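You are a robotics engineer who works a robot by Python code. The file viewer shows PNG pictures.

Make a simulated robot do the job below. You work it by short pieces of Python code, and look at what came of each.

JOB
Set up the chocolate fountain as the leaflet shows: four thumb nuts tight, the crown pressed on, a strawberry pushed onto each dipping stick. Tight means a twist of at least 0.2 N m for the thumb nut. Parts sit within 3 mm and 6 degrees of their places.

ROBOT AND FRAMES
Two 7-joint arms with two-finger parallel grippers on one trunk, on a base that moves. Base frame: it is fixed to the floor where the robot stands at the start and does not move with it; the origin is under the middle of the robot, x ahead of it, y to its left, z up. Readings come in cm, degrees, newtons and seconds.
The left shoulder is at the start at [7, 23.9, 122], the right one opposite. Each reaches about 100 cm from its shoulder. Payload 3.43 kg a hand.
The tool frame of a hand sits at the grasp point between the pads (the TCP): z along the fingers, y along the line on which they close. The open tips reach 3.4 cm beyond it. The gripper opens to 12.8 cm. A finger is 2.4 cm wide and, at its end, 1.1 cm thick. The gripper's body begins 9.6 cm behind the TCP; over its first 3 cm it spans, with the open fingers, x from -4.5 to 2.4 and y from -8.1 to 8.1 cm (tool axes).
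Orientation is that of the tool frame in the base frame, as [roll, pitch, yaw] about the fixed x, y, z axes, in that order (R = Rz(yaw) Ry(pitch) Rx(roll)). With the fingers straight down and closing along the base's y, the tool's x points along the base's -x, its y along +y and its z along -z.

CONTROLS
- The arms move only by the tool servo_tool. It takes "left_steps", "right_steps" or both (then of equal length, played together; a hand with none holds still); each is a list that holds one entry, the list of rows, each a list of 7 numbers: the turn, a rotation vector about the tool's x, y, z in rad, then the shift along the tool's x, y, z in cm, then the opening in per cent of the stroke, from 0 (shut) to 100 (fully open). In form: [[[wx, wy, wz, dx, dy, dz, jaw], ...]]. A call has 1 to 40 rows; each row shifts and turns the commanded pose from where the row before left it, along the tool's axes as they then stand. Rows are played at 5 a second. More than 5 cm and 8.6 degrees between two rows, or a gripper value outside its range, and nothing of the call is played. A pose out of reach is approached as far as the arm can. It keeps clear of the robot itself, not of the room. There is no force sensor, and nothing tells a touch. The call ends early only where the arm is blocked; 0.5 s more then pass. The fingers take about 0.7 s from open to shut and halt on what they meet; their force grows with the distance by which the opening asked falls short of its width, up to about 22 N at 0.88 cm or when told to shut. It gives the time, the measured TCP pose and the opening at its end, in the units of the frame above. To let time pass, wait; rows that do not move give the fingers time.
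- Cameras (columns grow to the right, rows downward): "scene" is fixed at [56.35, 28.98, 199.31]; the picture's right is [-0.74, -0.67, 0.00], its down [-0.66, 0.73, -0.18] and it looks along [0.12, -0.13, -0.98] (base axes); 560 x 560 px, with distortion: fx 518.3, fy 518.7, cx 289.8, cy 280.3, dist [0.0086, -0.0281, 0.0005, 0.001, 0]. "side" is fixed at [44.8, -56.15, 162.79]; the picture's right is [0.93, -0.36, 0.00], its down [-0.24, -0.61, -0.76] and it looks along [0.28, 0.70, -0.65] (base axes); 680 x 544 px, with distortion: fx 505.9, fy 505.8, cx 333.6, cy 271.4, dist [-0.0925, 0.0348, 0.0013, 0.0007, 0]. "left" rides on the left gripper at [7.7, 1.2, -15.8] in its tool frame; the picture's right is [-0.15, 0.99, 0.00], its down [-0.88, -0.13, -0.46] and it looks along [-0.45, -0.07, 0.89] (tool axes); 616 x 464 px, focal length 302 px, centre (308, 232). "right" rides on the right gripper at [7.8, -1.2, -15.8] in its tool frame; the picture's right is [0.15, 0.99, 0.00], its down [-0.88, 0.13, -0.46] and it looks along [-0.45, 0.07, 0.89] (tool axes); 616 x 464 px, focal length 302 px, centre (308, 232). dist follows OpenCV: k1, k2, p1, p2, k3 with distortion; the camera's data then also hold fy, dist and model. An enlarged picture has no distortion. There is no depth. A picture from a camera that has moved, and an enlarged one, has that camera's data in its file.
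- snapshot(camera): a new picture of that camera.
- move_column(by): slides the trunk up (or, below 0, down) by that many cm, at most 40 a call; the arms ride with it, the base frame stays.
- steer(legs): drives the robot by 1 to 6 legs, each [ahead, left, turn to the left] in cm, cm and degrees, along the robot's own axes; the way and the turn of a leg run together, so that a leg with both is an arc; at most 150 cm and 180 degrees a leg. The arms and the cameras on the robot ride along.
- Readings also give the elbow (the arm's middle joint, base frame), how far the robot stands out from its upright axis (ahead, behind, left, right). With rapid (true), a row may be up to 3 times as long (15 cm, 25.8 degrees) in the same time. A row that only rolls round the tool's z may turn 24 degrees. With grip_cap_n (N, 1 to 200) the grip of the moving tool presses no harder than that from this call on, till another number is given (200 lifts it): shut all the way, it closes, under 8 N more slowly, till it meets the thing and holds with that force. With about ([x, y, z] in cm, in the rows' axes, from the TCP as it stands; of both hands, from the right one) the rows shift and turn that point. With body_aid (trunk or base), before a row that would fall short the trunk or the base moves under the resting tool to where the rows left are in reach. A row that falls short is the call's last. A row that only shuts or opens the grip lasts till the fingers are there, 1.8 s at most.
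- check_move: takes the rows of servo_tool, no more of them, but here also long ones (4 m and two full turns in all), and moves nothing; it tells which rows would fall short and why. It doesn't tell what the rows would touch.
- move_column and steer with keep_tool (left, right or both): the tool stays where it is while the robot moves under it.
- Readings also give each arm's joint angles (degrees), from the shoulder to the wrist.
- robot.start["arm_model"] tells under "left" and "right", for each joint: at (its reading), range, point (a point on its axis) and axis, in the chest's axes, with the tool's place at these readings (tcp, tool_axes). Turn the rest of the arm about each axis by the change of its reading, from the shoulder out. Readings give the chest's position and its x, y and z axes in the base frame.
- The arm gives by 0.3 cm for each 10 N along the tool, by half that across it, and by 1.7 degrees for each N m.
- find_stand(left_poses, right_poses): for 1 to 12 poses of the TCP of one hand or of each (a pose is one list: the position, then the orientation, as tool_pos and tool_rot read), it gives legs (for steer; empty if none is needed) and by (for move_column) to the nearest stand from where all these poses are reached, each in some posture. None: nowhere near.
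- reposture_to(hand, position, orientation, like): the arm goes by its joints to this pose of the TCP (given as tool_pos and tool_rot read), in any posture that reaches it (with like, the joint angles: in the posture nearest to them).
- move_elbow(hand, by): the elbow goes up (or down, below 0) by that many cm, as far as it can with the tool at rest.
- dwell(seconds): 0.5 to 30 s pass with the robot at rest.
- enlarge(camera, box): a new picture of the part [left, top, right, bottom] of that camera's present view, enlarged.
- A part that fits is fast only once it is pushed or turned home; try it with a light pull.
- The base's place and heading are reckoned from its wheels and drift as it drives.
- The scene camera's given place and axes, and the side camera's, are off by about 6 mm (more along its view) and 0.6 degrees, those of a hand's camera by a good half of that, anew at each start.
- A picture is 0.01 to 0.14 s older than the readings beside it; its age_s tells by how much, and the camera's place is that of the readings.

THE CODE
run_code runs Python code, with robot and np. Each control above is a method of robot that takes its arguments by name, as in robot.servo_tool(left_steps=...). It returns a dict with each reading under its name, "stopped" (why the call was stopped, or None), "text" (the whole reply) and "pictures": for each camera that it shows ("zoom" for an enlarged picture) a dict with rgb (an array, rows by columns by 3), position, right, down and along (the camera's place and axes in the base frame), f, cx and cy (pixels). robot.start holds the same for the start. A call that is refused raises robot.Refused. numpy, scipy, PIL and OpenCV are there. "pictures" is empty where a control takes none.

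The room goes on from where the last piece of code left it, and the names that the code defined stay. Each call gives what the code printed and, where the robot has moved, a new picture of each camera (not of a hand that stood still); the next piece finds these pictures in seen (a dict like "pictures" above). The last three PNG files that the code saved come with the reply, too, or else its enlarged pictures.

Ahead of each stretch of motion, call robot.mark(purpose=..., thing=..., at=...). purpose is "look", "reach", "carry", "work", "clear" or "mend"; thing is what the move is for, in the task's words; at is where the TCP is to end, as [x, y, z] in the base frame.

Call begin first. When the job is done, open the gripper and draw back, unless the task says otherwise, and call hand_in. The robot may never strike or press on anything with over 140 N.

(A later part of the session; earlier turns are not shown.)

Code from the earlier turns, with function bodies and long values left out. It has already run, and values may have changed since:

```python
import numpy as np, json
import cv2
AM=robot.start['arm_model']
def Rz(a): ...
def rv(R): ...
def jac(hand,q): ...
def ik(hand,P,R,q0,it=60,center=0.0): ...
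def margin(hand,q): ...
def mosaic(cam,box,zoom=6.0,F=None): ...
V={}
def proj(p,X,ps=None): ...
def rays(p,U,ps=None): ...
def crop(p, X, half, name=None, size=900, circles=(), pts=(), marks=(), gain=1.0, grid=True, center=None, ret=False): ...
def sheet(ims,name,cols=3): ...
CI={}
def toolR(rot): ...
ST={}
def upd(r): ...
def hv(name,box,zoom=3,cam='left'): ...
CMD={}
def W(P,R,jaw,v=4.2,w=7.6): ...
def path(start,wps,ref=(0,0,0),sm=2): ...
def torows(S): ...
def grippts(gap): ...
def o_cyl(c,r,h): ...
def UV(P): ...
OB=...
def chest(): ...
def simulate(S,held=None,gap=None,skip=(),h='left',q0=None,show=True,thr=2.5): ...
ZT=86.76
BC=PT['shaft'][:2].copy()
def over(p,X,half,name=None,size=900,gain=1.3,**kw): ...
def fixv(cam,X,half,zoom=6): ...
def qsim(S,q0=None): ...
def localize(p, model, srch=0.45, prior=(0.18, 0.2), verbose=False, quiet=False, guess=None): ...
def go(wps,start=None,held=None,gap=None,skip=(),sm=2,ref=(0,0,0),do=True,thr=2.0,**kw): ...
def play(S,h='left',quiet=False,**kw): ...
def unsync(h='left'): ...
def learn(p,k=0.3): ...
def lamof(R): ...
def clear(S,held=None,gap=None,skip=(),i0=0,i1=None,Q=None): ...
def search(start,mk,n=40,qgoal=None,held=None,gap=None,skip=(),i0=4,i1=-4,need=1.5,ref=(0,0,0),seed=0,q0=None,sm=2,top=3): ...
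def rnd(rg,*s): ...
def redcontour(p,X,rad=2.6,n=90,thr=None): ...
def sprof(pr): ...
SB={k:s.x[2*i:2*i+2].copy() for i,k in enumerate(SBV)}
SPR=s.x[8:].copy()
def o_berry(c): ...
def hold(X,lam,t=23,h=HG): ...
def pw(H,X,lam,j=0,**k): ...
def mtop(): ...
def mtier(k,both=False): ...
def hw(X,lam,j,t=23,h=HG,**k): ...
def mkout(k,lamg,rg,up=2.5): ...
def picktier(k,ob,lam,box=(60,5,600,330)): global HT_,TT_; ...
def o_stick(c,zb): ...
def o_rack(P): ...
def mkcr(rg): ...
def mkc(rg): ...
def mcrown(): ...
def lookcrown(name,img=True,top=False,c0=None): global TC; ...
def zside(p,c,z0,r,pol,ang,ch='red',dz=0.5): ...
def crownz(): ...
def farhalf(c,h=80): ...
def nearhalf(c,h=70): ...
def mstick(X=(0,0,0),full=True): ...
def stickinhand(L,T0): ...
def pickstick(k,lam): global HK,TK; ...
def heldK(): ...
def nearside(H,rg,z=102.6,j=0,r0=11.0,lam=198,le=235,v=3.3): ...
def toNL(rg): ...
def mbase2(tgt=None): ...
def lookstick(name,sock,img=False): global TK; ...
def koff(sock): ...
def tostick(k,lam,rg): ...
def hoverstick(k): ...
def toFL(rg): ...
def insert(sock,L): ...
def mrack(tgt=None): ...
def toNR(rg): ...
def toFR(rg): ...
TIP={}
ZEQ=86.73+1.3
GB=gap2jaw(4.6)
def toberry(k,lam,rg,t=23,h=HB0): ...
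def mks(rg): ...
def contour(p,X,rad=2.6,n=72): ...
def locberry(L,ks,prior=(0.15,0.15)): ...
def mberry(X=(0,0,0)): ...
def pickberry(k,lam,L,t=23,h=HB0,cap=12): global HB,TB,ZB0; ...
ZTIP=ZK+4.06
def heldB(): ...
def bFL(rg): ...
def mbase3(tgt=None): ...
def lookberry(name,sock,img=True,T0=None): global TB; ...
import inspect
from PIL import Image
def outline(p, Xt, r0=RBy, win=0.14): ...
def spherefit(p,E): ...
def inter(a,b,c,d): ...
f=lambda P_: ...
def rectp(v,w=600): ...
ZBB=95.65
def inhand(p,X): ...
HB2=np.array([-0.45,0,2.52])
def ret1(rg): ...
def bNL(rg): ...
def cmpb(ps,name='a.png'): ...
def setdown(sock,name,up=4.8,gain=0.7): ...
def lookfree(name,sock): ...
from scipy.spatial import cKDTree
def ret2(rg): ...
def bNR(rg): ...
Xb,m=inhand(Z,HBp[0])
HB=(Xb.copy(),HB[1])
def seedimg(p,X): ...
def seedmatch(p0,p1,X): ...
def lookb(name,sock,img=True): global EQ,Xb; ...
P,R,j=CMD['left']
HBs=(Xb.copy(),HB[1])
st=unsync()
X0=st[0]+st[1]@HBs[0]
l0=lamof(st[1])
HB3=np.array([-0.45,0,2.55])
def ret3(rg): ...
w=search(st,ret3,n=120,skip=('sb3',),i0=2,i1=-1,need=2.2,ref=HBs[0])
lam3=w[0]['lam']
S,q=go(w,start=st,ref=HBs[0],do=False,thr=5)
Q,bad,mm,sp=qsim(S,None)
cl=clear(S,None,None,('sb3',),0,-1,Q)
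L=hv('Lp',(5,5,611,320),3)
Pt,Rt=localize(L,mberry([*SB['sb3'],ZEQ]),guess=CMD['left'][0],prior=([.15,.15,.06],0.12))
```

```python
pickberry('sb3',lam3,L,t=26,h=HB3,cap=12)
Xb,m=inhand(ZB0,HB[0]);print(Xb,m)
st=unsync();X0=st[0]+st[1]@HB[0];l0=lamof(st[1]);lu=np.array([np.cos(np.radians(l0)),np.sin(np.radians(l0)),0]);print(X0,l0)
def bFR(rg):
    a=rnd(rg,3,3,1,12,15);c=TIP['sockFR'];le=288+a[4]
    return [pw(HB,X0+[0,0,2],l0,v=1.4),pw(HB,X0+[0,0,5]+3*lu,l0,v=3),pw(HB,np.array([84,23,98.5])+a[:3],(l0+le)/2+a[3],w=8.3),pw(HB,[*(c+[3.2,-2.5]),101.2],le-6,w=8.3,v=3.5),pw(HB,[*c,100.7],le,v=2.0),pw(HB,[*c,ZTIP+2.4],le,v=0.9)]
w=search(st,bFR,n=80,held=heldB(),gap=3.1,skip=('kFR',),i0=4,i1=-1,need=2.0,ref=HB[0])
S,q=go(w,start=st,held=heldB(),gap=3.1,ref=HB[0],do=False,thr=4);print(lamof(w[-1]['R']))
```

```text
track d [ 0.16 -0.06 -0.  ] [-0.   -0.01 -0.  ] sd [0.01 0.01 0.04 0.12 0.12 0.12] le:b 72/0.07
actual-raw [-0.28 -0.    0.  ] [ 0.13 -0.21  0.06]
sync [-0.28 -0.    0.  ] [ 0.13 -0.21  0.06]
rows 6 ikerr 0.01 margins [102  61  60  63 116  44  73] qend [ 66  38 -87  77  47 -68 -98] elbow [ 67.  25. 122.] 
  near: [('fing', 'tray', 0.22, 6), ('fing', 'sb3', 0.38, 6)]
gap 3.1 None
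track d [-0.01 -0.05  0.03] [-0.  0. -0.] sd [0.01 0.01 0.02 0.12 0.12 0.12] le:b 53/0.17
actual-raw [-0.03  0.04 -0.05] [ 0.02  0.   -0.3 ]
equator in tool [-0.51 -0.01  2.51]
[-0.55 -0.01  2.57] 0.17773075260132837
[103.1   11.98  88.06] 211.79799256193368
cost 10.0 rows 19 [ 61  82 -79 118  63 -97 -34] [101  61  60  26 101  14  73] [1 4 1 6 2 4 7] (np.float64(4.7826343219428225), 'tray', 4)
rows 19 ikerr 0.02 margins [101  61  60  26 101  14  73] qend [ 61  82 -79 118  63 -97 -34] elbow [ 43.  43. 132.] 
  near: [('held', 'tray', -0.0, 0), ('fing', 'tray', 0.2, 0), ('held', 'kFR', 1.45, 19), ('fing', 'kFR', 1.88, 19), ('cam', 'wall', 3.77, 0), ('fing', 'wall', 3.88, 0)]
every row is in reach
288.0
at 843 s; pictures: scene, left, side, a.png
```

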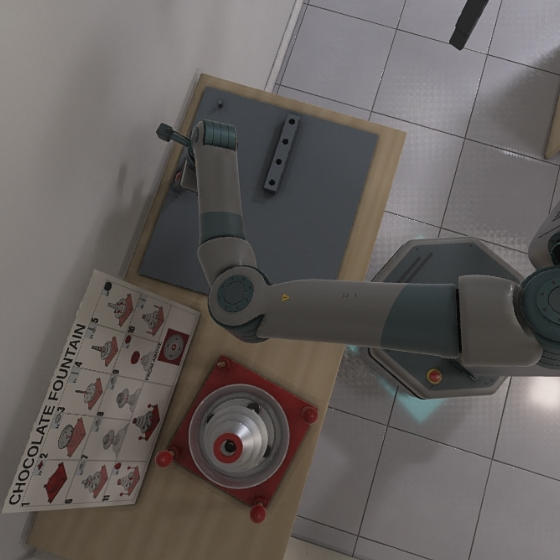

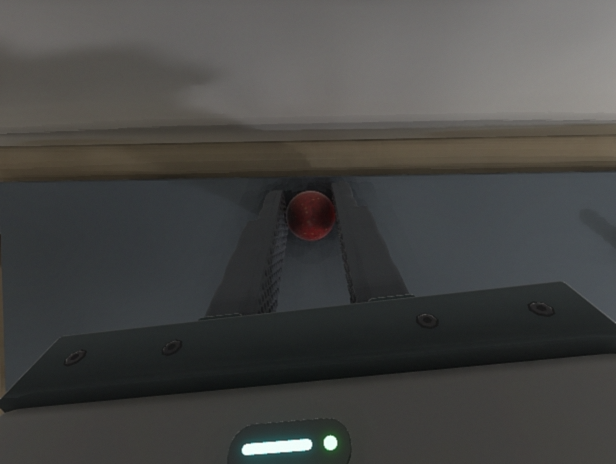

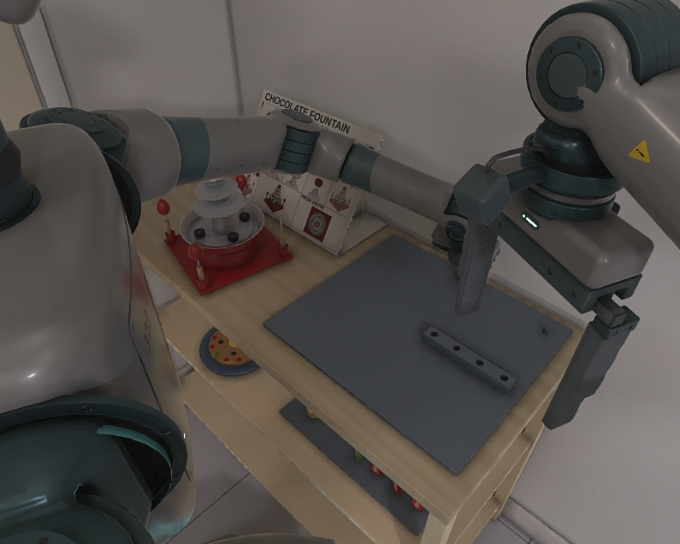

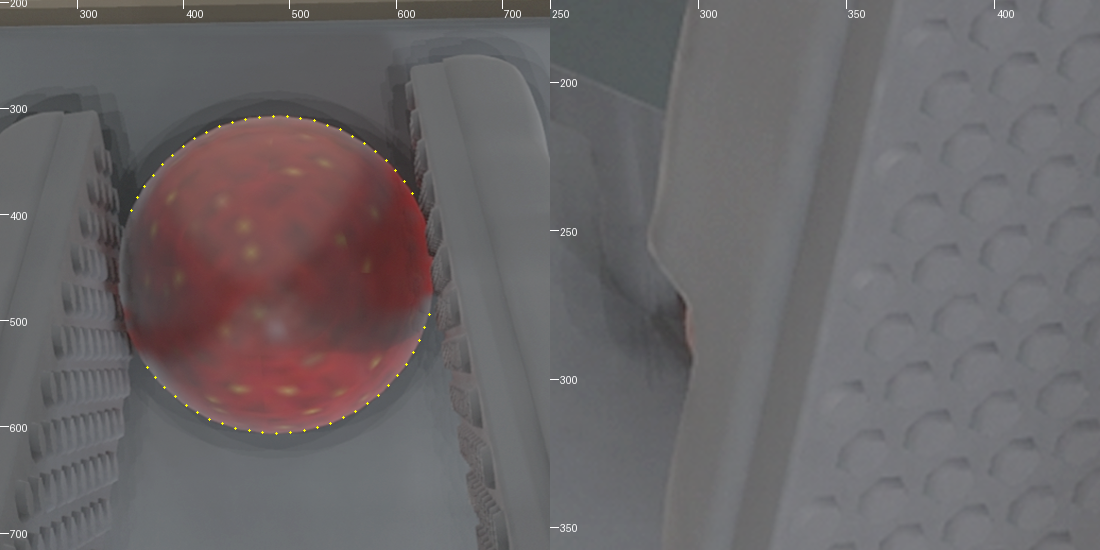

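```python
ZREF=ZB0;HB=(Xb.copy()*0.5+HB[0]*0.5,HB[1]);c=TIP['sockFR']
robot.mark(purpose='carry',thing='strawberry',at=[float(v) for v in w[-1]['P']])
play(S)
L=lookb('L102','sockFR');print(inhand(V['Zb'],Xb))
```

```text
t 847.1 cmd [ 67.69  35.77 102.02] read-cmd [ 0.45  0.09 -0.27] [-0.   -0.02  0.14] cam-cmd [ 0.46  0.04 -0.14] [ 0.08 -0.15  0.15] gap 0.01 
  q [61.0, 81.6, -79.2, 117.7, 63.0, -97.5, -34.1] elbow [42.8, 42.98, 132.2] chest [27.97, -22.7, 135.96]
track d [-0.02  0.05  0.06] [ 0.11  0.03 -0.01] sd [0.01 0.02 0.02 0.05 0.06 0.04] le:rim 66/0.12 le:rimI 74/0.08 le:NL 14/0.60 le:FL 19/0.16 le:NR 28/0.14 le:nut0 25/0.43 le:nut3 25/0.45
tool-cmd [ 0.16 -0.08 -0.17] [-0.07 -0.12  0.14] gap 0.01
   seeds scale 0.984 rot 2.4 shift [0.15 0.15] cc 0.20 in tool [-0.66 -0.03  2.81] equator [67.63 36.29 99.03] off [ 0.15 -0.08] bottom 97.73 [67.65 36.28 99.33] tilt [-0.12  0.07] yaw 76.49
(array([-0.75, -0.05,  2.97]), np.float64(7.8652656025522045))
at 848 s; pictures: scene, left, side, a.png
```

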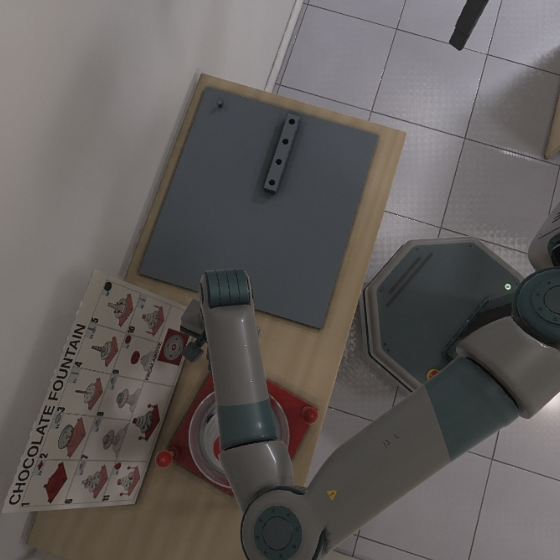

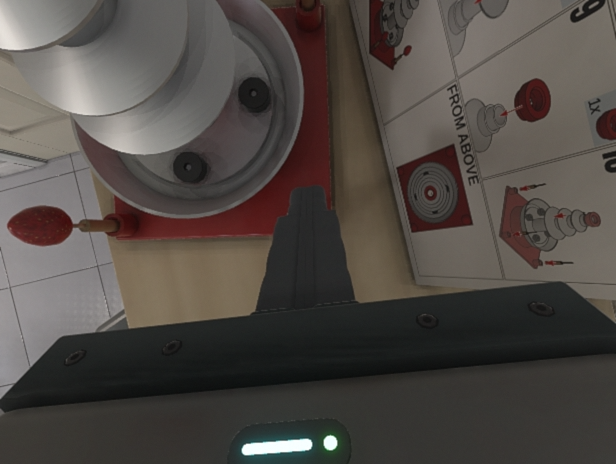

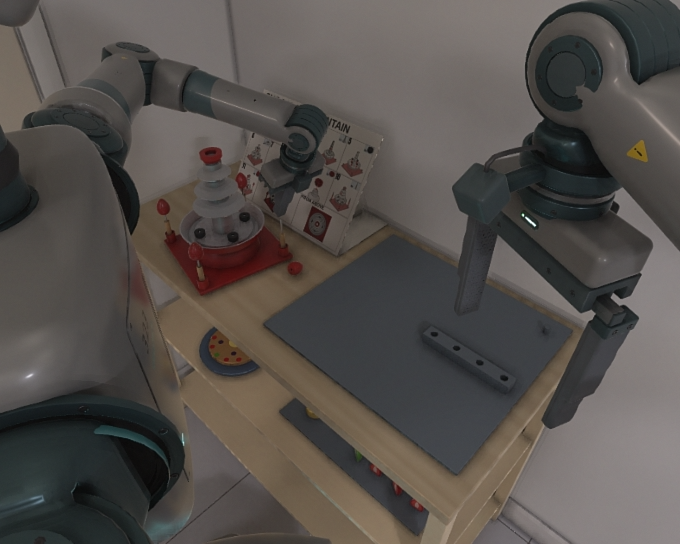

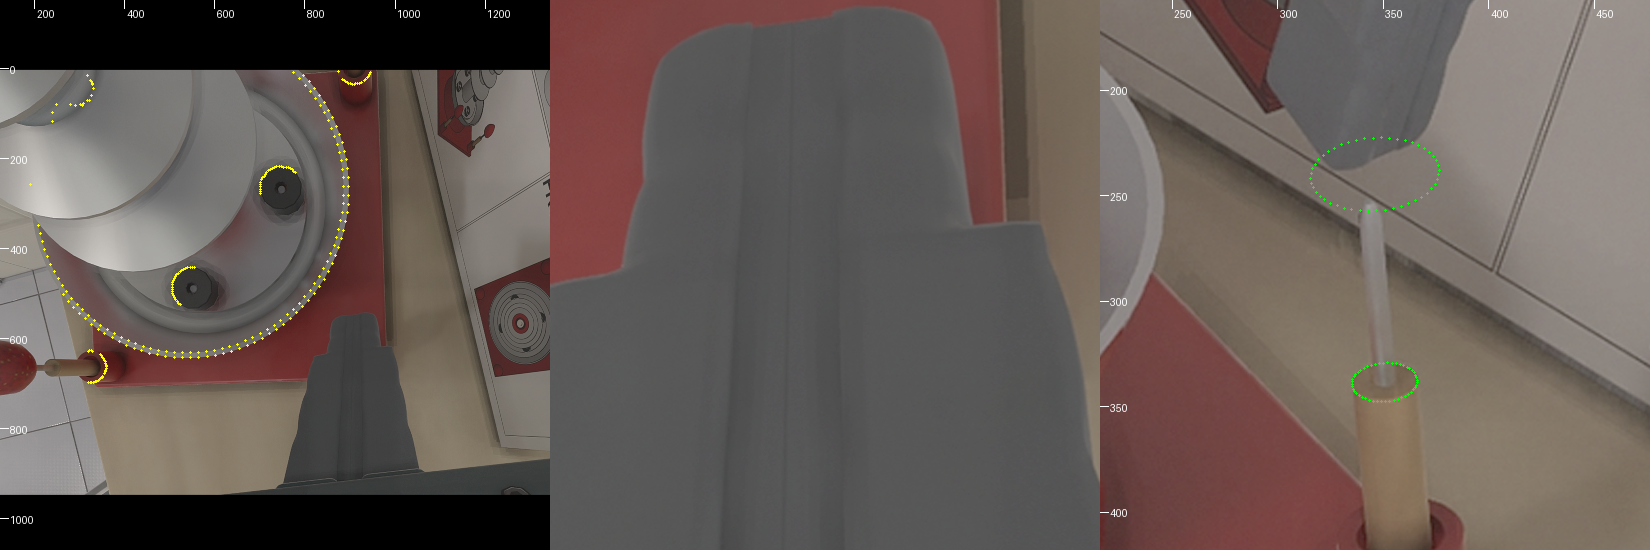

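```python
p=mosaic('side',[255,228,335,308],6);V['fall1']=p
o,d=rays(p,np.array([[p['rgb'].shape[1]/2,p['rgb'].shape[0]/2]]));print(o+d*((88.2-o[2])/d[:,2:3]))
Rr=hv('Rfall',(480,60,616,260),6,cam='right')
p2=mosaic('side',[255,228,335,308],6)
print(np.abs(p['rgb'].astype(float)-p2['rgb']).mean())
Image.fromarray((255*(p['rgb']/255.)**(1/1.6)).astype(np.uint8)).resize((p['rgb'].shape[1]*2,p['rgb'].shape[0]*2),Image.BICUBIC).save('a.png')
Image.fromarray(robot.snapshot(camera='right')['pictures']['right']['rgb']).save('b.png')
```

```text
[[67.91 29.15 88.2 ]]
0.8057204533189423
at 848 s; pictures: a.png, b.png
```

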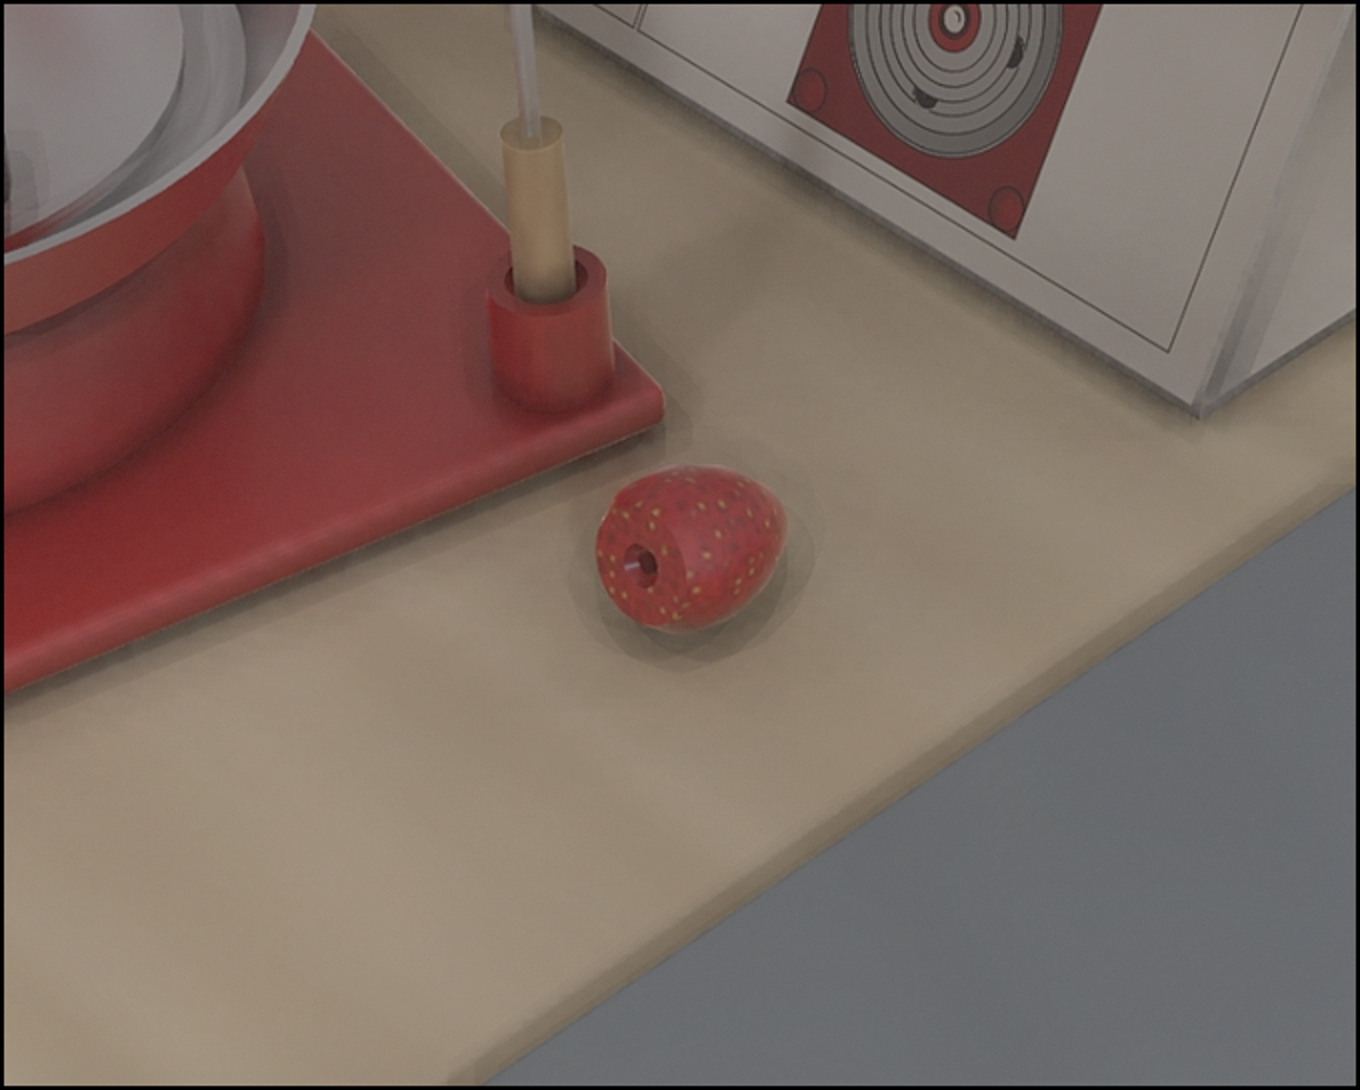

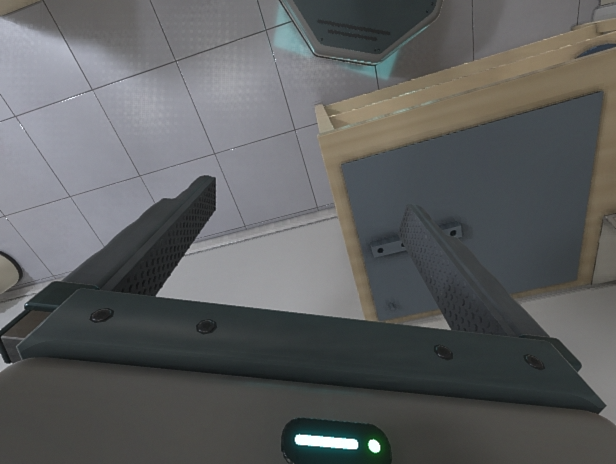

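```python
from scipy.optimize import least_squares
p=V['fall1'];Xg=np.array([68.2,30.3,88.3]);E=redcontour(p,Xg,2.6,90);print(len(E))
def axR(az,el):
    a=np.array([np.cos(np.radians(el))*np.cos(np.radians(az)),np.cos(np.radians(el))*np.sin(np.radians(az)),np.sin(np.radians(el))]);y=np.array([-np.sin(np.radians(az)),np.cos(np.radians(az)),0]);return np.c_[np.cross(y,a),y,a]
zz,rr=sprof(SPR);an=np.radians(np.arange(0,360,6))
BM=np.vstack([np.c_[r*np.cos(an),r*np.sin(an),np.full(len(an),z-1.3)] for z,r in zip(zz,rr)])
def lying(x):
    R=axR(x[2],x[3]);h=-(BM@R.T)[:,2].min();return np.array([x[0],x[1],ZT+h+(x[4] if len(x)>4 else 0)]),R
def hullres(p,E,T):
    U=proj(p,BM@T[1].T+T[0]).astype(np.float32);hl=cv2.convexHull(U);return np.array([cv2.pointPolygonTest(hl,(float(a),float(b)),True) for a,b in E])
hole=np.array([641.5,566.5])/2-0.25
def res(x):
    T=lying(x);return np.r_[hullres(p,E,T),3*(proj(p,T[0]-1.3*T[1][:,2])[0]-hole)]
s=least_squares(res,[68.2,30.3,18,-12],loss='cauchy',f_scale=1.0,diff_step=1e-3,x_scale=[.1,.1,2,2]);TF=lying(s.x);print(s.x,TF[0],np.median(np.abs(s.fun)),s.fun[-2:]/3,UV(TF[0][None]))
ring_=lambda r,z:np.c_[r*np.cos(an),r*np.sin(an),np.full(len(an),z)]
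crop(p,TF[0],3,name='a.png',size=800,gain=1.6,pts=[E]+[proj(p,ring_(r,z)@TF[1].T+TF[0]) for r,z in((1.15,-1.3),(0.4,-1.3),(1.6,0),(0.38,2.4))])
o,d=rays(p,np.array([[1199,415],[663,425],[540,25]])/2);G=o+d*((ZT-o[2])/d[:,2:3]);print(G,UV(G))
print([j['range'] for j in AM['left']['joints']] if 'joints' in AM['left'] else AM['left'])
```

```text
90
[ 67.95  28.82  29.12 -16.96] [67.95 28.82 88.36] 0.5974218208179605 [-0.03  0.05] (array([73.76]), array([-2.86]))
[[79.19 30.81 86.76]
 [69.16 34.43 86.76]
 [70.83 48.45 86.76]] (array([84.78, 77.24, 84.71]), array([-5.84,  1.71, 13.68]))
{'at': [113.66, 47.12, -85.85, 119.85, 114.82, -100.08, 75.6], 'range': [[-66.0, 170.0], [-23.0, 147.0], [-147.0, 147.0], [2.0, 144.0], [-164.0, 164.0], [-115.0, 115.0], [-172.0, 172.0]], 'point': [[6.52, 16.26, 0.07], [6.52, 23.88, 0.07], [14.52, 33.3, 3.62], [35.26, 53.05, 13.07], [40.7, 43.75, 16.34], [46.29, 21.93, 20.38], [46.33, 21.93, 14.88]], 'axis': [[0.0, -1.0, -0.0005], [-0.4048, -0.0005, 0.9144], [-0.6222, -0.7327, -0.2758], [0.4523, -0.0488, -0.8905], [-0.2445, 0.9535, -0.1764], [-0.9683, -0.2495, -0.0068], [-0.0069, -0.0002, 1.0]], 'slides': [False, False, False, False, False, False, False], 'tcp': [46.46, 21.93, -3.22], 'tool_axes': [[-1.0, -0.0009, -0.0069], [-0.0009, 1.0, 0.0002], [0.0069, 0.0002, -1.0]]}
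at 848 s; pictures: a.png
```

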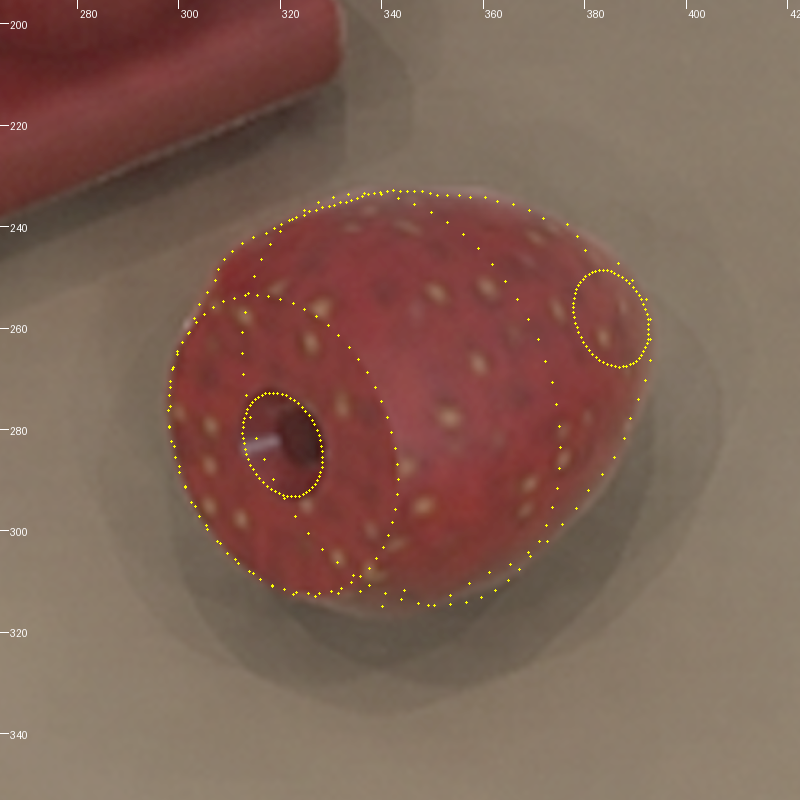

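```python
cp,cR=chest();rg_=np.array(AM['left']['range']);rng=np.random.default_rng(1);c=TIP['sockFR']
def scan(P,R,n=40,dz=0):
    out=[]
    for k in range(n):
        q0=np.array(ST['left_joint angles'])+rng.normal(0,1,7)*[35,25,35,20,50,25,50] if k else np.array(ST['left_joint angles'])
        q,e,pts=ik('left',cR.T@(P-cp-[0,0,dz]),cR.T@R,np.clip(q0,rg_[:,0]+3,rg_[:,1]-3),it=60)
        if e<0.05: out.append((margin('left',q).min(),q,(pts@cR.T+cp)[3]+[0,0,dz]))
    out.sort(key=lambda t:-t[0]);return out
def clr(P,R,gap,skip=()):
    return min((round(float(f(v@R.T+P).min()),1),k,ok) for k,v in grippts(gap).items() for ok,f in OB.items() if ok not in skip)
for mu in (220,235,250,265,280,300,320):
    P,R=hold([*c,97],mu-180,-70,np.array([0,0,2.2]));o=scan(P,R)
    print(mu,clr(P,R,4.6,('kFR',)),[(round(m),q.round().astype(int).tolist(),e.round().tolist()) for m,q,e in o[:2]])
for t in (25,30,35,38):
    P,R=hold(TF[0],29,t,np.array([-0.2,0,2.4]));o=scan(P,R,10);print('pick',t,[(k,ok,round(float(f(v@R.T+P).min()),1)) for k,v in grippts(4.4).items() for ok,f in OB.items() if f(v@R.T+P).min()<4],[(round(m),q.round().astype(int).tolist(),e.round().tolist()) for m,q,e in o[:1]])
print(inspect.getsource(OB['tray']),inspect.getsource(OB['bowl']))
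```

```text
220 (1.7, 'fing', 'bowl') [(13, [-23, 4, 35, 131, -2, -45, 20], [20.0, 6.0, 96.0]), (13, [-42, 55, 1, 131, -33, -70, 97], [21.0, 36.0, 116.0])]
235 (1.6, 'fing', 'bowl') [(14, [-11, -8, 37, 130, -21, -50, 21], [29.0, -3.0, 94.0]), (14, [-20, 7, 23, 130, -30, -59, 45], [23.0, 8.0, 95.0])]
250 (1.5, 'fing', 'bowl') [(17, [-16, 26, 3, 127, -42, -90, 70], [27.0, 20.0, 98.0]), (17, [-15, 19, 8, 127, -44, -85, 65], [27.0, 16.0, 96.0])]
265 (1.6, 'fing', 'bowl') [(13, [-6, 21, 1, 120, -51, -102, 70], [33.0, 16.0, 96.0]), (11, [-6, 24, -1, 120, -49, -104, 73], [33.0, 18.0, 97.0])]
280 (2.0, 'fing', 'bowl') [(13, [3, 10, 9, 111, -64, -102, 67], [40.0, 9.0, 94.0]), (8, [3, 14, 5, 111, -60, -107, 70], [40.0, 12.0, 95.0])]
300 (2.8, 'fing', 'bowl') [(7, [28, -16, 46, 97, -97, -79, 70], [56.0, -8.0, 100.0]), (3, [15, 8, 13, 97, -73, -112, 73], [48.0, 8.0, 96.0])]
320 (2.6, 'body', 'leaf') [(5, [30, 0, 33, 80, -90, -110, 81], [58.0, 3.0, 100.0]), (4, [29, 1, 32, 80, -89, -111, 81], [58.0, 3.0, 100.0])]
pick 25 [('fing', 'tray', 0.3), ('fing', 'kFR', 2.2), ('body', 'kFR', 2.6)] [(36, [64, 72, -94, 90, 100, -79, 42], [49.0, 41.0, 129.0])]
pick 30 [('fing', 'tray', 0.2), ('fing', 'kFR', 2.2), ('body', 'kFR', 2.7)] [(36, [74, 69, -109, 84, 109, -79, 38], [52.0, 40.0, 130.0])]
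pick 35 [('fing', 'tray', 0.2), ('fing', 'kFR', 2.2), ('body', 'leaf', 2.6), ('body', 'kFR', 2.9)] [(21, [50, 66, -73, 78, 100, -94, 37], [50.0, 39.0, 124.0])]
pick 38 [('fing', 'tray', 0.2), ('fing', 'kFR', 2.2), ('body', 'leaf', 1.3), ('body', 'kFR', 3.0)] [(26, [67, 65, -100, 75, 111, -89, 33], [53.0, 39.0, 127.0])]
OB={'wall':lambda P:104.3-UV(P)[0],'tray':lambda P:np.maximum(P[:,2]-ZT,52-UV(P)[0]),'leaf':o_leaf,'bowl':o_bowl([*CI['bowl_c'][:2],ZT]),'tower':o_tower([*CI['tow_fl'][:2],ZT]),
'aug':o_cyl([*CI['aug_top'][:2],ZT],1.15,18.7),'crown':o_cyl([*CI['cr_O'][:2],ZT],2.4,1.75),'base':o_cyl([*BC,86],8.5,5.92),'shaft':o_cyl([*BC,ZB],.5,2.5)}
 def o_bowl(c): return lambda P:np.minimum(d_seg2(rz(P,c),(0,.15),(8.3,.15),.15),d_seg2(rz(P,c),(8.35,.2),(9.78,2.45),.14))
at 848 s; pictures: none, as the robot has not moved
```

```python
o,d=rays(V['fall1'],np.array([[1356,482],[482,1084]])/2);G=o+d*((ZT-o[2])/d[:,2:3]);print('mat edge',G,UV(G))
def o_pts(X,r=0.0):
    K=cKDTree(X);return lambda P:K.query(P)[0]-r
OB['fallen']=o_pts(BM@TF[1].T+TF[0])
ya=np.radians(np.degrees(np.arctan2(*(CI['sockFR'][:2]-CI['sockNR'][:2])[::-1])));RBs=Rz(np.degrees(ya))
def o_plate(P):
    q=np.abs((P-np.r_[BC,ZT+0.4])@RBs)-[12.1,12.1,0.4];return np.linalg.norm(np.maximum(q,0),axis=1)+np.minimum(q.max(1),0)
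OB['plate']=o_plate;OB['sFR']=o_cyl([*CI['sockFR'][:2],ZT],1.2,2.8)
HF=np.array([0.15,0,2.6]);azF=29;tF=33
st=unsync();X0=st[0]+st[1]@HF;l0=lamof(st[1]);print(X0,l0)
def tofall(rg):
    a=rnd(rg,1.5,1.5,1,10);Pg,Rg=hold(TF[0],azF,tF,HF)
    return [hw(X0+[0.5,-1.5,1.6],l0+10,10,26,HF,v=1.5,w=8.3),hw(np.array([68.3,28.5,101])+a[:3],335+a[3],GB,29,HF,w=8.3),hw(TF[0]+[0,-0.6,8],azF+360-8,GB,tF,HF,w=8.3),W(Pg+[0,0,5.5],Rg,GB,v=2.2),W(Pg+[0,0,3.2],Rg,GB,v=1.4)]
w=search(st,tofall,n=20,skip=('fallen',),i0=2,i1=-1,need=1.5,ref=HF);wF=w
S,q1=go(w,start=st,ref=HF,do=False,thr=4)
Pg,Rg=hold(TF[0],azF,tF,HF);XU=np.array([78.4,21.1,88.33])
for lamU in (5,17,29,41):
    w2=[hw(TF[0]+[0,0,1.5],azF,0,tF,HF,v=0.8),hw((TF[0]+XU)/2+[0,0,2.2],(azF+lamU)/2,0,-12,HF,w=7),hw(XU+[0,0,1.8],lamU,0,-52,HF,w=7),hw(XU,lamU,0,-57,HF,v=0.8)]
    S2=path((Pg,Rg,0),w2,ref=HF);print(lamU);q2=simulate(S2,gap=3.1,skip=('fallen',),q0=q1,thr=3)
    S3=path(S2[-1],[hw(XU+[0,0,0.6],lamU,GB,-40,HF),hw(XU+[0,0,0.6],lamU,GB,0,HF)],ref=HF);q3=simulate(S3,skip=('fallen',),q0=q2,thr=3)
    P,R=hold([*TIP['sockFR'],97],lamU,0,np.array([0,0,2.3]));print('   at FR',[(k,ok,round(float(f(v@R.T+P).min()),1)) for k,v in grippts(4.6).items() for ok,f in OB.items() if f(v@R.T+P).min()<4],ik('left',cR.T@(P-cp),cR.T@R,q3)[0].round())
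```

```text
mat edge [[81.3  27.74 86.76]
 [60.63 18.1  86.76]] (array([85.38, 62.56]), array([-9.52, -9.44]))
[67.3  36.98 99.75] 287.99999999999966
cost 15.0 rows 17 [ 52  69 -73  83 101 -95  40] [107  65  68  26  63   5 132] [2 2 1 3 3 3 7] (np.float64(2.232392274897675), 'kFR', 16)
rows 17 ikerr 0.02 margins [107  66  68  26  63   5 132] qend [ 52  69 -73  83 101 -95  40] elbow [ 49.  40. 126.] 
  near: [('fing', 'kFR', 1.31, 0), ('fing', 'fallen', 1.43, 17), ('fing', 'sFR', 2.96, 17), ('arm', 'crown', 3.38, 17), ('fing', 'tray', 3.4, 17), ('fing', 'plate', 3.4, 17), ('arm', 'tower', 4.66, 17), ('arm', 'tierS', 5.5, 17), ('arm', 'leaf', 6.8, 17)]
every row is in reach
5
rows 19 ikerr 0.01 margins [89 67 69 17 64 22 64] qend [ 23  74 -78 121 -28 -53 108] elbow [ 41.  42. 123.] 
  near: [('fing', 'tray', 0.2, 0), ('arm', 'crown', 2.0, 0), ('fing', 'sFR', 2.36, 0), ('fing', 'plate', 2.48, 0), ('cam', 'tray', 2.67, 19), ('fing', 'kFR', 2.84, 0), ('arm', 'tower', 3.26, 0), ('arm', 'tierS', 4.05, 0), ('arm', 'bNR', 5.22, 19), ('arm', 'leaf', 5.28, 0)]
rows 10 ikerr 0.01 margins [89 71 67 20 92 41 64] qend [ 57  66 -80 104  72 -74  44] elbow [ 52.  39. 125.] 
  near: [('fing', 'tray', 0.25, 0), ('cam', 'tray', 2.67, 0), ('arm', 'crown', 4.88, 3), ('arm', 'bNR', 5.22, 0), ('arm', 'tierS', 5.56, 0)]
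   at FR [('fing', 'bowl', 2.3), ('fing', 'kFR', 2.1), ('cam', 'crown', 4.0)] [ 57.  91. -79. 110.  83. -70.  25.]
17
rows 19 ikerr 0.01 margins [93 69 67 16 64 22 63] qend [ 27  69 -80 124 -22 -69 109] elbow [ 43.  40. 120.] 
  near: [('fing', 'tray', 0.2, 0), ('arm', 'crown', 2.0, 0), ('fing', 'sFR', 2.36, 0), ('fing', 'plate', 2.48, 0), ('cam', 'tray', 2.67, 19), ('fing', 'kFR', 2.84, 0), ('arm', 'tower', 3.26, 0), ('arm', 'tierS', 4.05, 0), ('arm', 'leaf', 5.28, 0)]
rows 10 ikerr 0.00 margins [93 75 67 18 92 40 63] qend [ 55  66 -78 104  72 -75  56] elbow [ 52.  39. 125.] 
  near: [('fing', 'tray', 0.25, 0), ('cam', 'tray', 2.67, 0), ('arm', 'crown', 4.63, 1), ('arm', 'tierS', 5.63, 0), ('arm', 'tower', 5.81, 1)]
   at FR [('fing', 'bowl', 2.0), ('fing', 'kFR', 2.1)] [ 54.  91. -76. 110.  83. -70.  37.]
29
rows 19 ikerr 0.00 margins [97 70 64 15 64 22 60] qend [ 31  63 -83 124 -16 -85 112] elbow [ 46.  38. 117.] 
  near: [('fing', 'tray', 0.2, 0), ('arm', 'crown', 2.0, 0), ('fing', 'sFR', 2.36, 0), ('fing', 'plate', 2.48, 0), ('cam', 'tray', 2.67, 19), ('fing', 'kFR', 2.84, 0), ('arm', 'tower', 3.26, 0), ('arm', 'tierS', 4.05, 0), ('arm', 'leaf', 5.28, 0)]
rows 10 ikerr 0.00 margins [97 78 64 18 93 30 60] qend [ 54  66 -75 104  71 -76  68] elbow [ 51.  39. 124.] 
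  near: [('fing', 'tray', 0.25, 0), ('cam', 'tray', 2.67, 0), ('arm', 'crown', 3.13, 0), ('arm', 'tower', 4.34, 0), ('arm', 'tierS', 4.52, 0)]
   at FR [('fing', 'bowl', 1.8), ('fing', 'kFR', 2.1), ('body', 'tierS', 3.3)] [ 52.  91. -73. 110.  83. -70.  49.]
41
rows 19 ikerr 0.00 margins [102  70  62  16  64  17  55] qend [ 36  58 -85 122  -9 -98 117] elbow [ 50.  36. 115.] 
  near: [('fing', 'tray', 0.2, 0), ('arm', 'crown', 1.53, 17), ('fing', 'sFR', 2.36, 0), ('fing', 'plate', 2.48, 0), ('cam', 'tray', 2.67, 19), ('arm', 'tower', 2.72, 17), ('fing', 'kFR', 2.84, 0), ('arm', 'tierS', 2.87, 19), ('arm', 'tierM', 5.15, 19), ('arm', 'leaf', 5.28, 0)]
rows 10 ikerr 0.00 margins [102  81  62  20  93  17  55] qend [ 51  65 -72 104  71 -77  79] elbow [ 51.  39. 124.] 
  near: [('fing', 'tray', 0.25, 0), ('arm', 'crown', 1.56, 1), ('cam', 'tray', 2.67, 0), ('arm', 'tower', 2.72, 1), ('arm', 'tierS', 2.87, 0), ('arm', 'tierM', 5.15, 0)]
   at FR [('fing', 'bowl', 1.7), ('fing', 'kFR', 2.1), ('body', 'tierS', 3.2)] [ 49.  91. -70. 110.  83. -69.  61.]
at 848 s; pictures: scene, side
```

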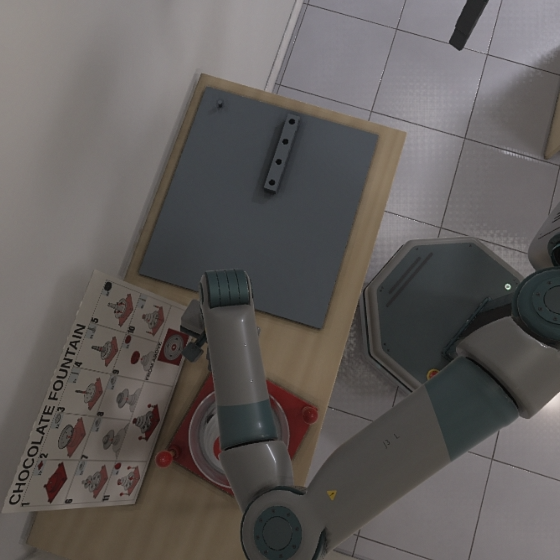

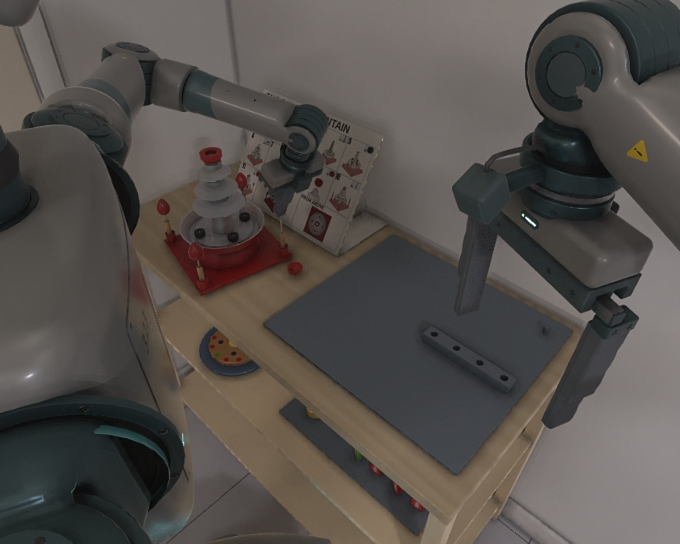

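```python
def elbowq(q,P,R,dz):
    q=np.array(q,float);Pl,Rl=cR.T@(P-cp),cR.T@R;q,e,pts=ik('left',Pl,Rl,q);z0=pts[3][2]
    for _ in range(200):
        p_,r_,pts,J=jac('left',q);n=np.linalg.svd(J)[2][-1]
        z1=ik('left',Pl,Rl,q+n)[2][3][2]
        if (z1-pts[3][2])*dz<0:n=-n
        q,e,pts=ik('left',Pl,Rl,q+n)
        if abs(pts[3][2]-z0)>=abs(dz):break
    return q
S=path(st,wF,ref=HF);lamU=10
for dz in (5,8,11):
    q0=elbowq(ST['left_joint angles'],st[0],st[1],dz);print('dz',dz,q0.round());q1=simulate(S,q0=q0,thr=2)
    w2=[hw(TF[0]+[0,0,1.5],azF,0,tF,HF,v=0.8),hw((TF[0]+XU)/2+[0,0,2.2],(azF+lamU)/2,0,-12,HF,w=7),hw(XU+[0,0,1.8],lamU,0,-52,HF,w=7),hw(XU,lamU,0,-57,HF,v=0.8)]
    S2=path((Pg,Rg,0),w2,ref=HF);q1=ik('left',cR.T@(Pg-cp),cR.T@Rg,q1)[0];q2=simulate(S2,gap=3.1,skip=('fallen',),q0=q1,thr=6);print('   speeds',qsim(S2,q1)[3].round())
    S3=path(S2[-1],[hw(XU+[0,0,0.6],lamU,GB,-40,HF),hw(XU+[0,0,0.6],lamU,GB,0,HF)],ref=HF);q3=simulate(S3,skip=('fallen',),q0=q2,thr=3)
```

```text
dz 5 [ 106.   79. -130.  118.   67.  -89.  -30.]
rows 17 ikerr 0.02 margins [ 64  68  17  26  47  22 137] qend [  88   67 -125   83  117  -79   34] elbow [ 54.  40. 133.] 
  near: [('fing', 'kFR', 1.31, 0), ('fing', 'fallen', 1.43, 17)]
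rows 19 ikerr 0.01 margins [76 70 18 16 46 38 48] qend [  64   69 -127  123  -27  -67  124] elbow [ 49.  40. 126.] 
  near: [('fing', 'tray', 0.2, 0), ('fing', 'sFR', 2.36, 0), ('fing', 'plate', 2.48, 0), ('cam', 'tray', 2.67, 19), ('fing', 'kFR', 2.84, 0), ('body', 'kFR', 3.0, 0), ('body', 'leaf', 3.1, 0), ('arm', 'crown', 4.43, 19), ('fing', 'leaf', 5.22, 15), ('arm', 'leaf', 5.3, 0), ('arm', 'tower', 5.72, 19), ('arm', 'tierS', 6.2, 19), ('arm', 'bNR', 8.0, 19), ('arm', 'tierM', 8.29, 19)]
   speeds [ 5.  2.  1.  6. 13.  5.  8.]
rows 10 ikerr 0.00 margins [72 75  9 19 80 48 48] qend [  98   59 -137  104   84  -50   55] elbow [ 58.  37. 137.] 
  near: [('fing', 'tray', 0.25, 0), ('cam', 'tray', 2.67, 0), ('arm', 'crown', 4.43, 0), ('arm', 'tower', 5.72, 0)]
dz 8 [ 119.   76. -147.  118.   69.  -84.  -28.]
rows 17 ikerr 0.02 margins [ 51  71   0  26  41  28 140] qend [  96   64 -138   83  123  -74   32] elbow [ 55.  39. 136.] 
  near: [('fing', 'kFR', 1.31, 0), ('fing', 'fallen', 1.43, 17)]
rows 19 ikerr 0.01 margins [63 73  2 16 40 43 44] qend [  71   67 -136  123  -27  -69  128] elbow [ 51.  40. 127.] 
  near: [('fing', 'tray', 0.2, 0), ('fing', 'sFR', 2.36, 0), ('fing', 'plate', 2.48, 0), ('cam', 'tray', 2.67, 19), ('fing', 'kFR', 2.84, 0), ('body', 'kFR', 3.0, 0), ('body', 'leaf', 3.1, 0), ('arm', 'crown', 4.96, 19), ('fing', 'leaf', 5.22, 15), ('arm', 'leaf', 5.29, 0), ('arm', 'tower', 6.26, 19), ('arm', 'tierS', 6.7, 19), ('arm', 'bNR', 8.58, 19), ('arm', 'tierM', 8.78, 19)]
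   speeds [ 5.  2.  2.  6. 13.  5.  9.]
rows 10 ikerr 0.01 margins [66 78  0 19 78 46 44] qend [ 104   56 -146  104   86  -44   56] elbow [ 60.  36. 139.] 
  near: [('fing', 'tray', 0.25, 0), ('cam', 'tray', 2.67, 0), ('arm', 'crown', 4.96, 0)]
dz 11 [ 119.   76. -147.  118.   69.  -84.  -28.]
rows 17 ikerr 0.02 margins [ 51  71   0  26  41  28 140] qend [  96   64 -138   83  123  -74   32] elbow [ 55.  39. 136.] 
  near: [('fing', 'kFR', 1.31, 0), ('fing', 'fallen', 1.43, 17)]
rows 19 ikerr 0.01 margins [63 73  2 16 40 43 44] qend [  71   67 -136  123  -27  -69  128] elbow [ 51.  40. 127.] 
  near: [('fing', 'tray', 0.2, 0), ('fing', 'sFR', 2.36, 0), ('fing', 'plate', 2.48, 0), ('cam', 'tray', 2.67, 19), ('fing', 'kFR', 2.84, 0), ('body', 'kFR', 3.0, 0), ('body', 'leaf', 3.1, 0), ('arm', 'crown', 4.96, 19), ('fing', 'leaf', 5.22, 15), ('arm', 'leaf', 5.29, 0), ('arm', 'tower', 6.26, 19), ('arm', 'tierS', 6.7, 19), ('arm', 'bNR', 8.58, 19), ('arm', 'tierM', 8.78, 19)]
   speeds [ 5.  2.  2.  6. 13.  5.  9.]
rows 10 ikerr 0.01 margins [66 78  0 19 78 46 44] qend [ 104   56 -146  104   86  -44   56] elbow [ 60.  36. 139.] 
  near: [('fing', 'tray', 0.25, 0), ('cam', 'tray', 2.67, 0), ('arm', 'crown', 4.96, 0)]
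at 848 s; pictures: none, as the robot has not moved
```

```python
robot.mark(purpose='mend',thing='strawberry',at=[float(v) for v in Pg])
r=upd(robot.move_elbow(hand='left',by=4));print(r['stopped'],ST['left_joint angles'],ST['left_elbow'],np.array(ST['left_tool_pos'])-st[0],np.degrees(rv(toolR(ST['left_tool_rot'])@st[1].T)))
assert np.linalg.norm(np.array(ST['left_tool_pos'])-st[0])<0.9
S,q1=go(wF,start=st,ref=HF,do=False,thr=4)
Q,bad,mm,sp=qsim(S,None);cl=clear(S,None,None,('fallen',),2,-1,Q);print(bad,mm,cl);assert bad<0.1 and mm.min()>8 and cl[0]>1.5
play(S)
L=hv('L103',(5,5,611,320),3);Pt,Rt=localize(L,mbase3('sockFR'),guess=CMD['left'][0],srch=0.5,prior=(0.2,0.15));print(Pt-CMD['left'][0],np.degrees(rv(Rt@CMD['left'][1].T)))
Z=hv('Z103',(230,140,390,290),6);Z['_ps']=L['_ps']
rings=lambda p,T:[proj(p,ring_(r,z)@T[1].T+T[0]) for r,z in((1.15,-1.3),(1.6,0),(0.38,2.4))]
sheet([over(L,[*(CI['sockFR'][:2]+BC)/2,92],17,size=700,gain=1.4),crop(Z,TF[0],3,size=700,gain=1.6,ret=True,pts=rings(Z,TF))],'a.png',cols=2)
```

```text
None [96.8, 80.7, -119.3, 117.8, 65.9, -91.4, -31.2] [44.07, 42.85, 135.46] [ 0.43  0.07 -0.26] [-0.07 -0.14 -0.01]
rows 17 ikerr 0.02 margins [ 73  66  28  27  51  18 136] qend [  82   68 -115   83  113  -83   36] elbow [ 52.  40. 132.] 
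  near: [('fing', 'kFR', 1.31, 0), ('fing', 'fallen', 1.43, 17), ('fing', 'sFR', 2.96, 17), ('fing', 'tray', 3.4, 17), ('fing', 'plate', 3.4, 17), ('arm', 'leaf', 6.87, 17)]
every row is in reach
0.015789405270864115 [ 72.67  66.3   27.7   26.2   50.69  17.8  135.66] (np.float64(2.232392274897675), 'kFR', 16)
t 853.3 cmd [69.3  29.57 93.66] read-cmd [ 0.42  0.22 -0.01] [ 0.07  0.04 -0.05] cam-cmd [ 0.44  0.11 -0.04] [ 0.1   0.13 -0.15] gap 4.52 
  q [81.5, 68.9, -114.4, 83.3, 112.6, -83.1, 35.9] elbow [52.2, 39.76, 131.64] chest [28.12, -22.81, 135.65]
track d [-0.04 -0.11  0.06] [-0.01 -0.02  0.04] sd [0.03 0.03 0.04 0.11 0.1  0.12] le:rim 31/0.16 le:rimI 30/0.15 le:nut3 23/0.49
[ 0.16  0.13 -0.08] [ 0.1   0.11 -0.15]
at 853 s; pictures: scene, left, side, a.png
```

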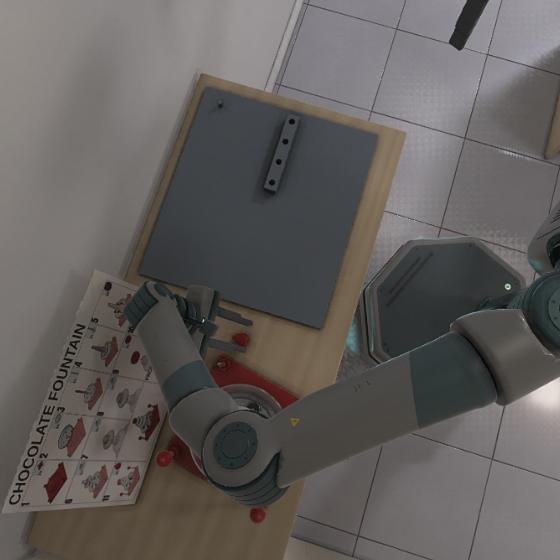

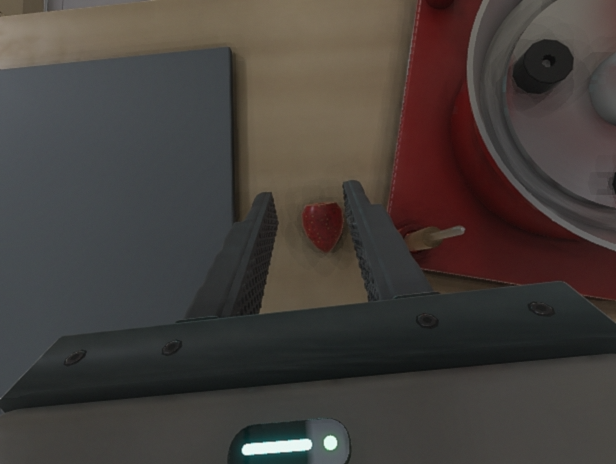

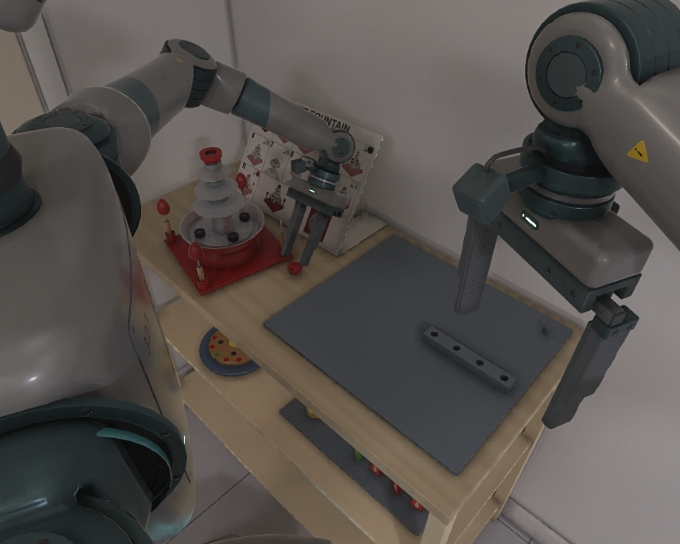

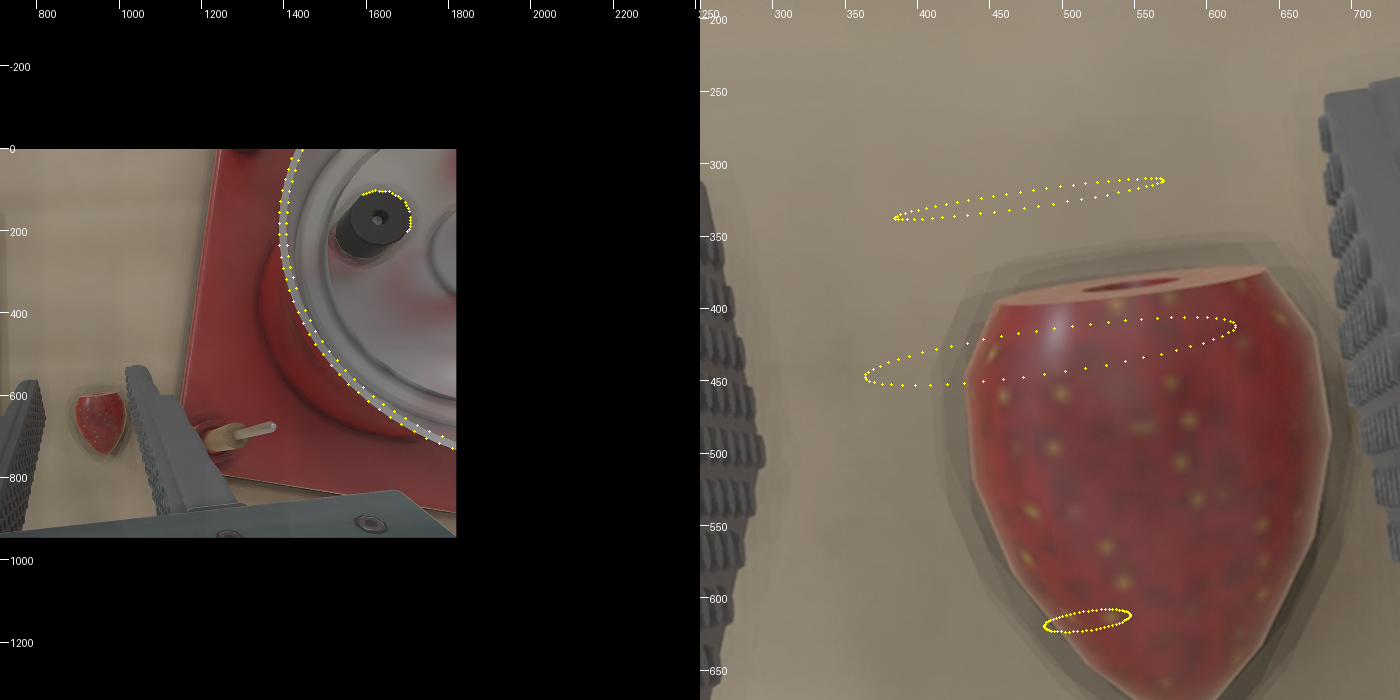

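```python
Z=hv('Z103',(250,170,400,280),6);Z['_ps']=L['_ps']
Xg=np.array([68.3,29.8,87.6]);ps=fixv('side',Xg,4);pc=fixv('scene',Xg,4);V['fall2']=ps;V['fall2s']=pc
Ez=contour(Z,Xg+[0.3,0.1,0],2.7,120);Es=redcontour(ps,Xg,2.6,90);Ec=redcontour(pc,Xg,2.6,60)
def free(x): return np.array(x[:3]),axR(x[3],x[4])
def res(x):
    T=free(x);return np.r_[(hullres(Z,Ez,T)+x[5])/2,(hullres(ps,Es,T)+x[6])*0.7,3*(proj(V['fall1'],T[0]-1.3*T[1][:,2])[0]-hole)]
s=least_squares(res,[68.3,29.8,87.6,29,-15,0,0],loss='cauchy',f_scale=1.0,diff_step=None,x_scale=[.1,.1,.1,2,2,1,1],jac=lambda x:np.array([(res(x+d)-res(x-d))/(2*d.sum()) for d in np.diag([.02,.02,.02,.4,.4,.1,.1])]).T);TF=free(s.x);print(s.x,np.median(np.abs(s.fun)),s.fun[-2:]/3,UV(TF[0][None]),'lowest',(BM@TF[1].T+TF[0])[:,2].min())
sheet([crop(q_,TF[0],3,size=600,gain=1.6,ret=True,pts=rings(q_,TF)+[E_]) for q_,E_ in((Z,Ez),(ps,Es),(pc,Ec))],'a.png')
```

```text
[ 68.19  29.78  87.54  28.39 -12.17  -1.01  -0.52] 0.5640239466988637 [-0.94  1.9 ] (array([74.38]), array([-2.09])) lowest 85.96228620766519
at 853 s; pictures: a.png
```

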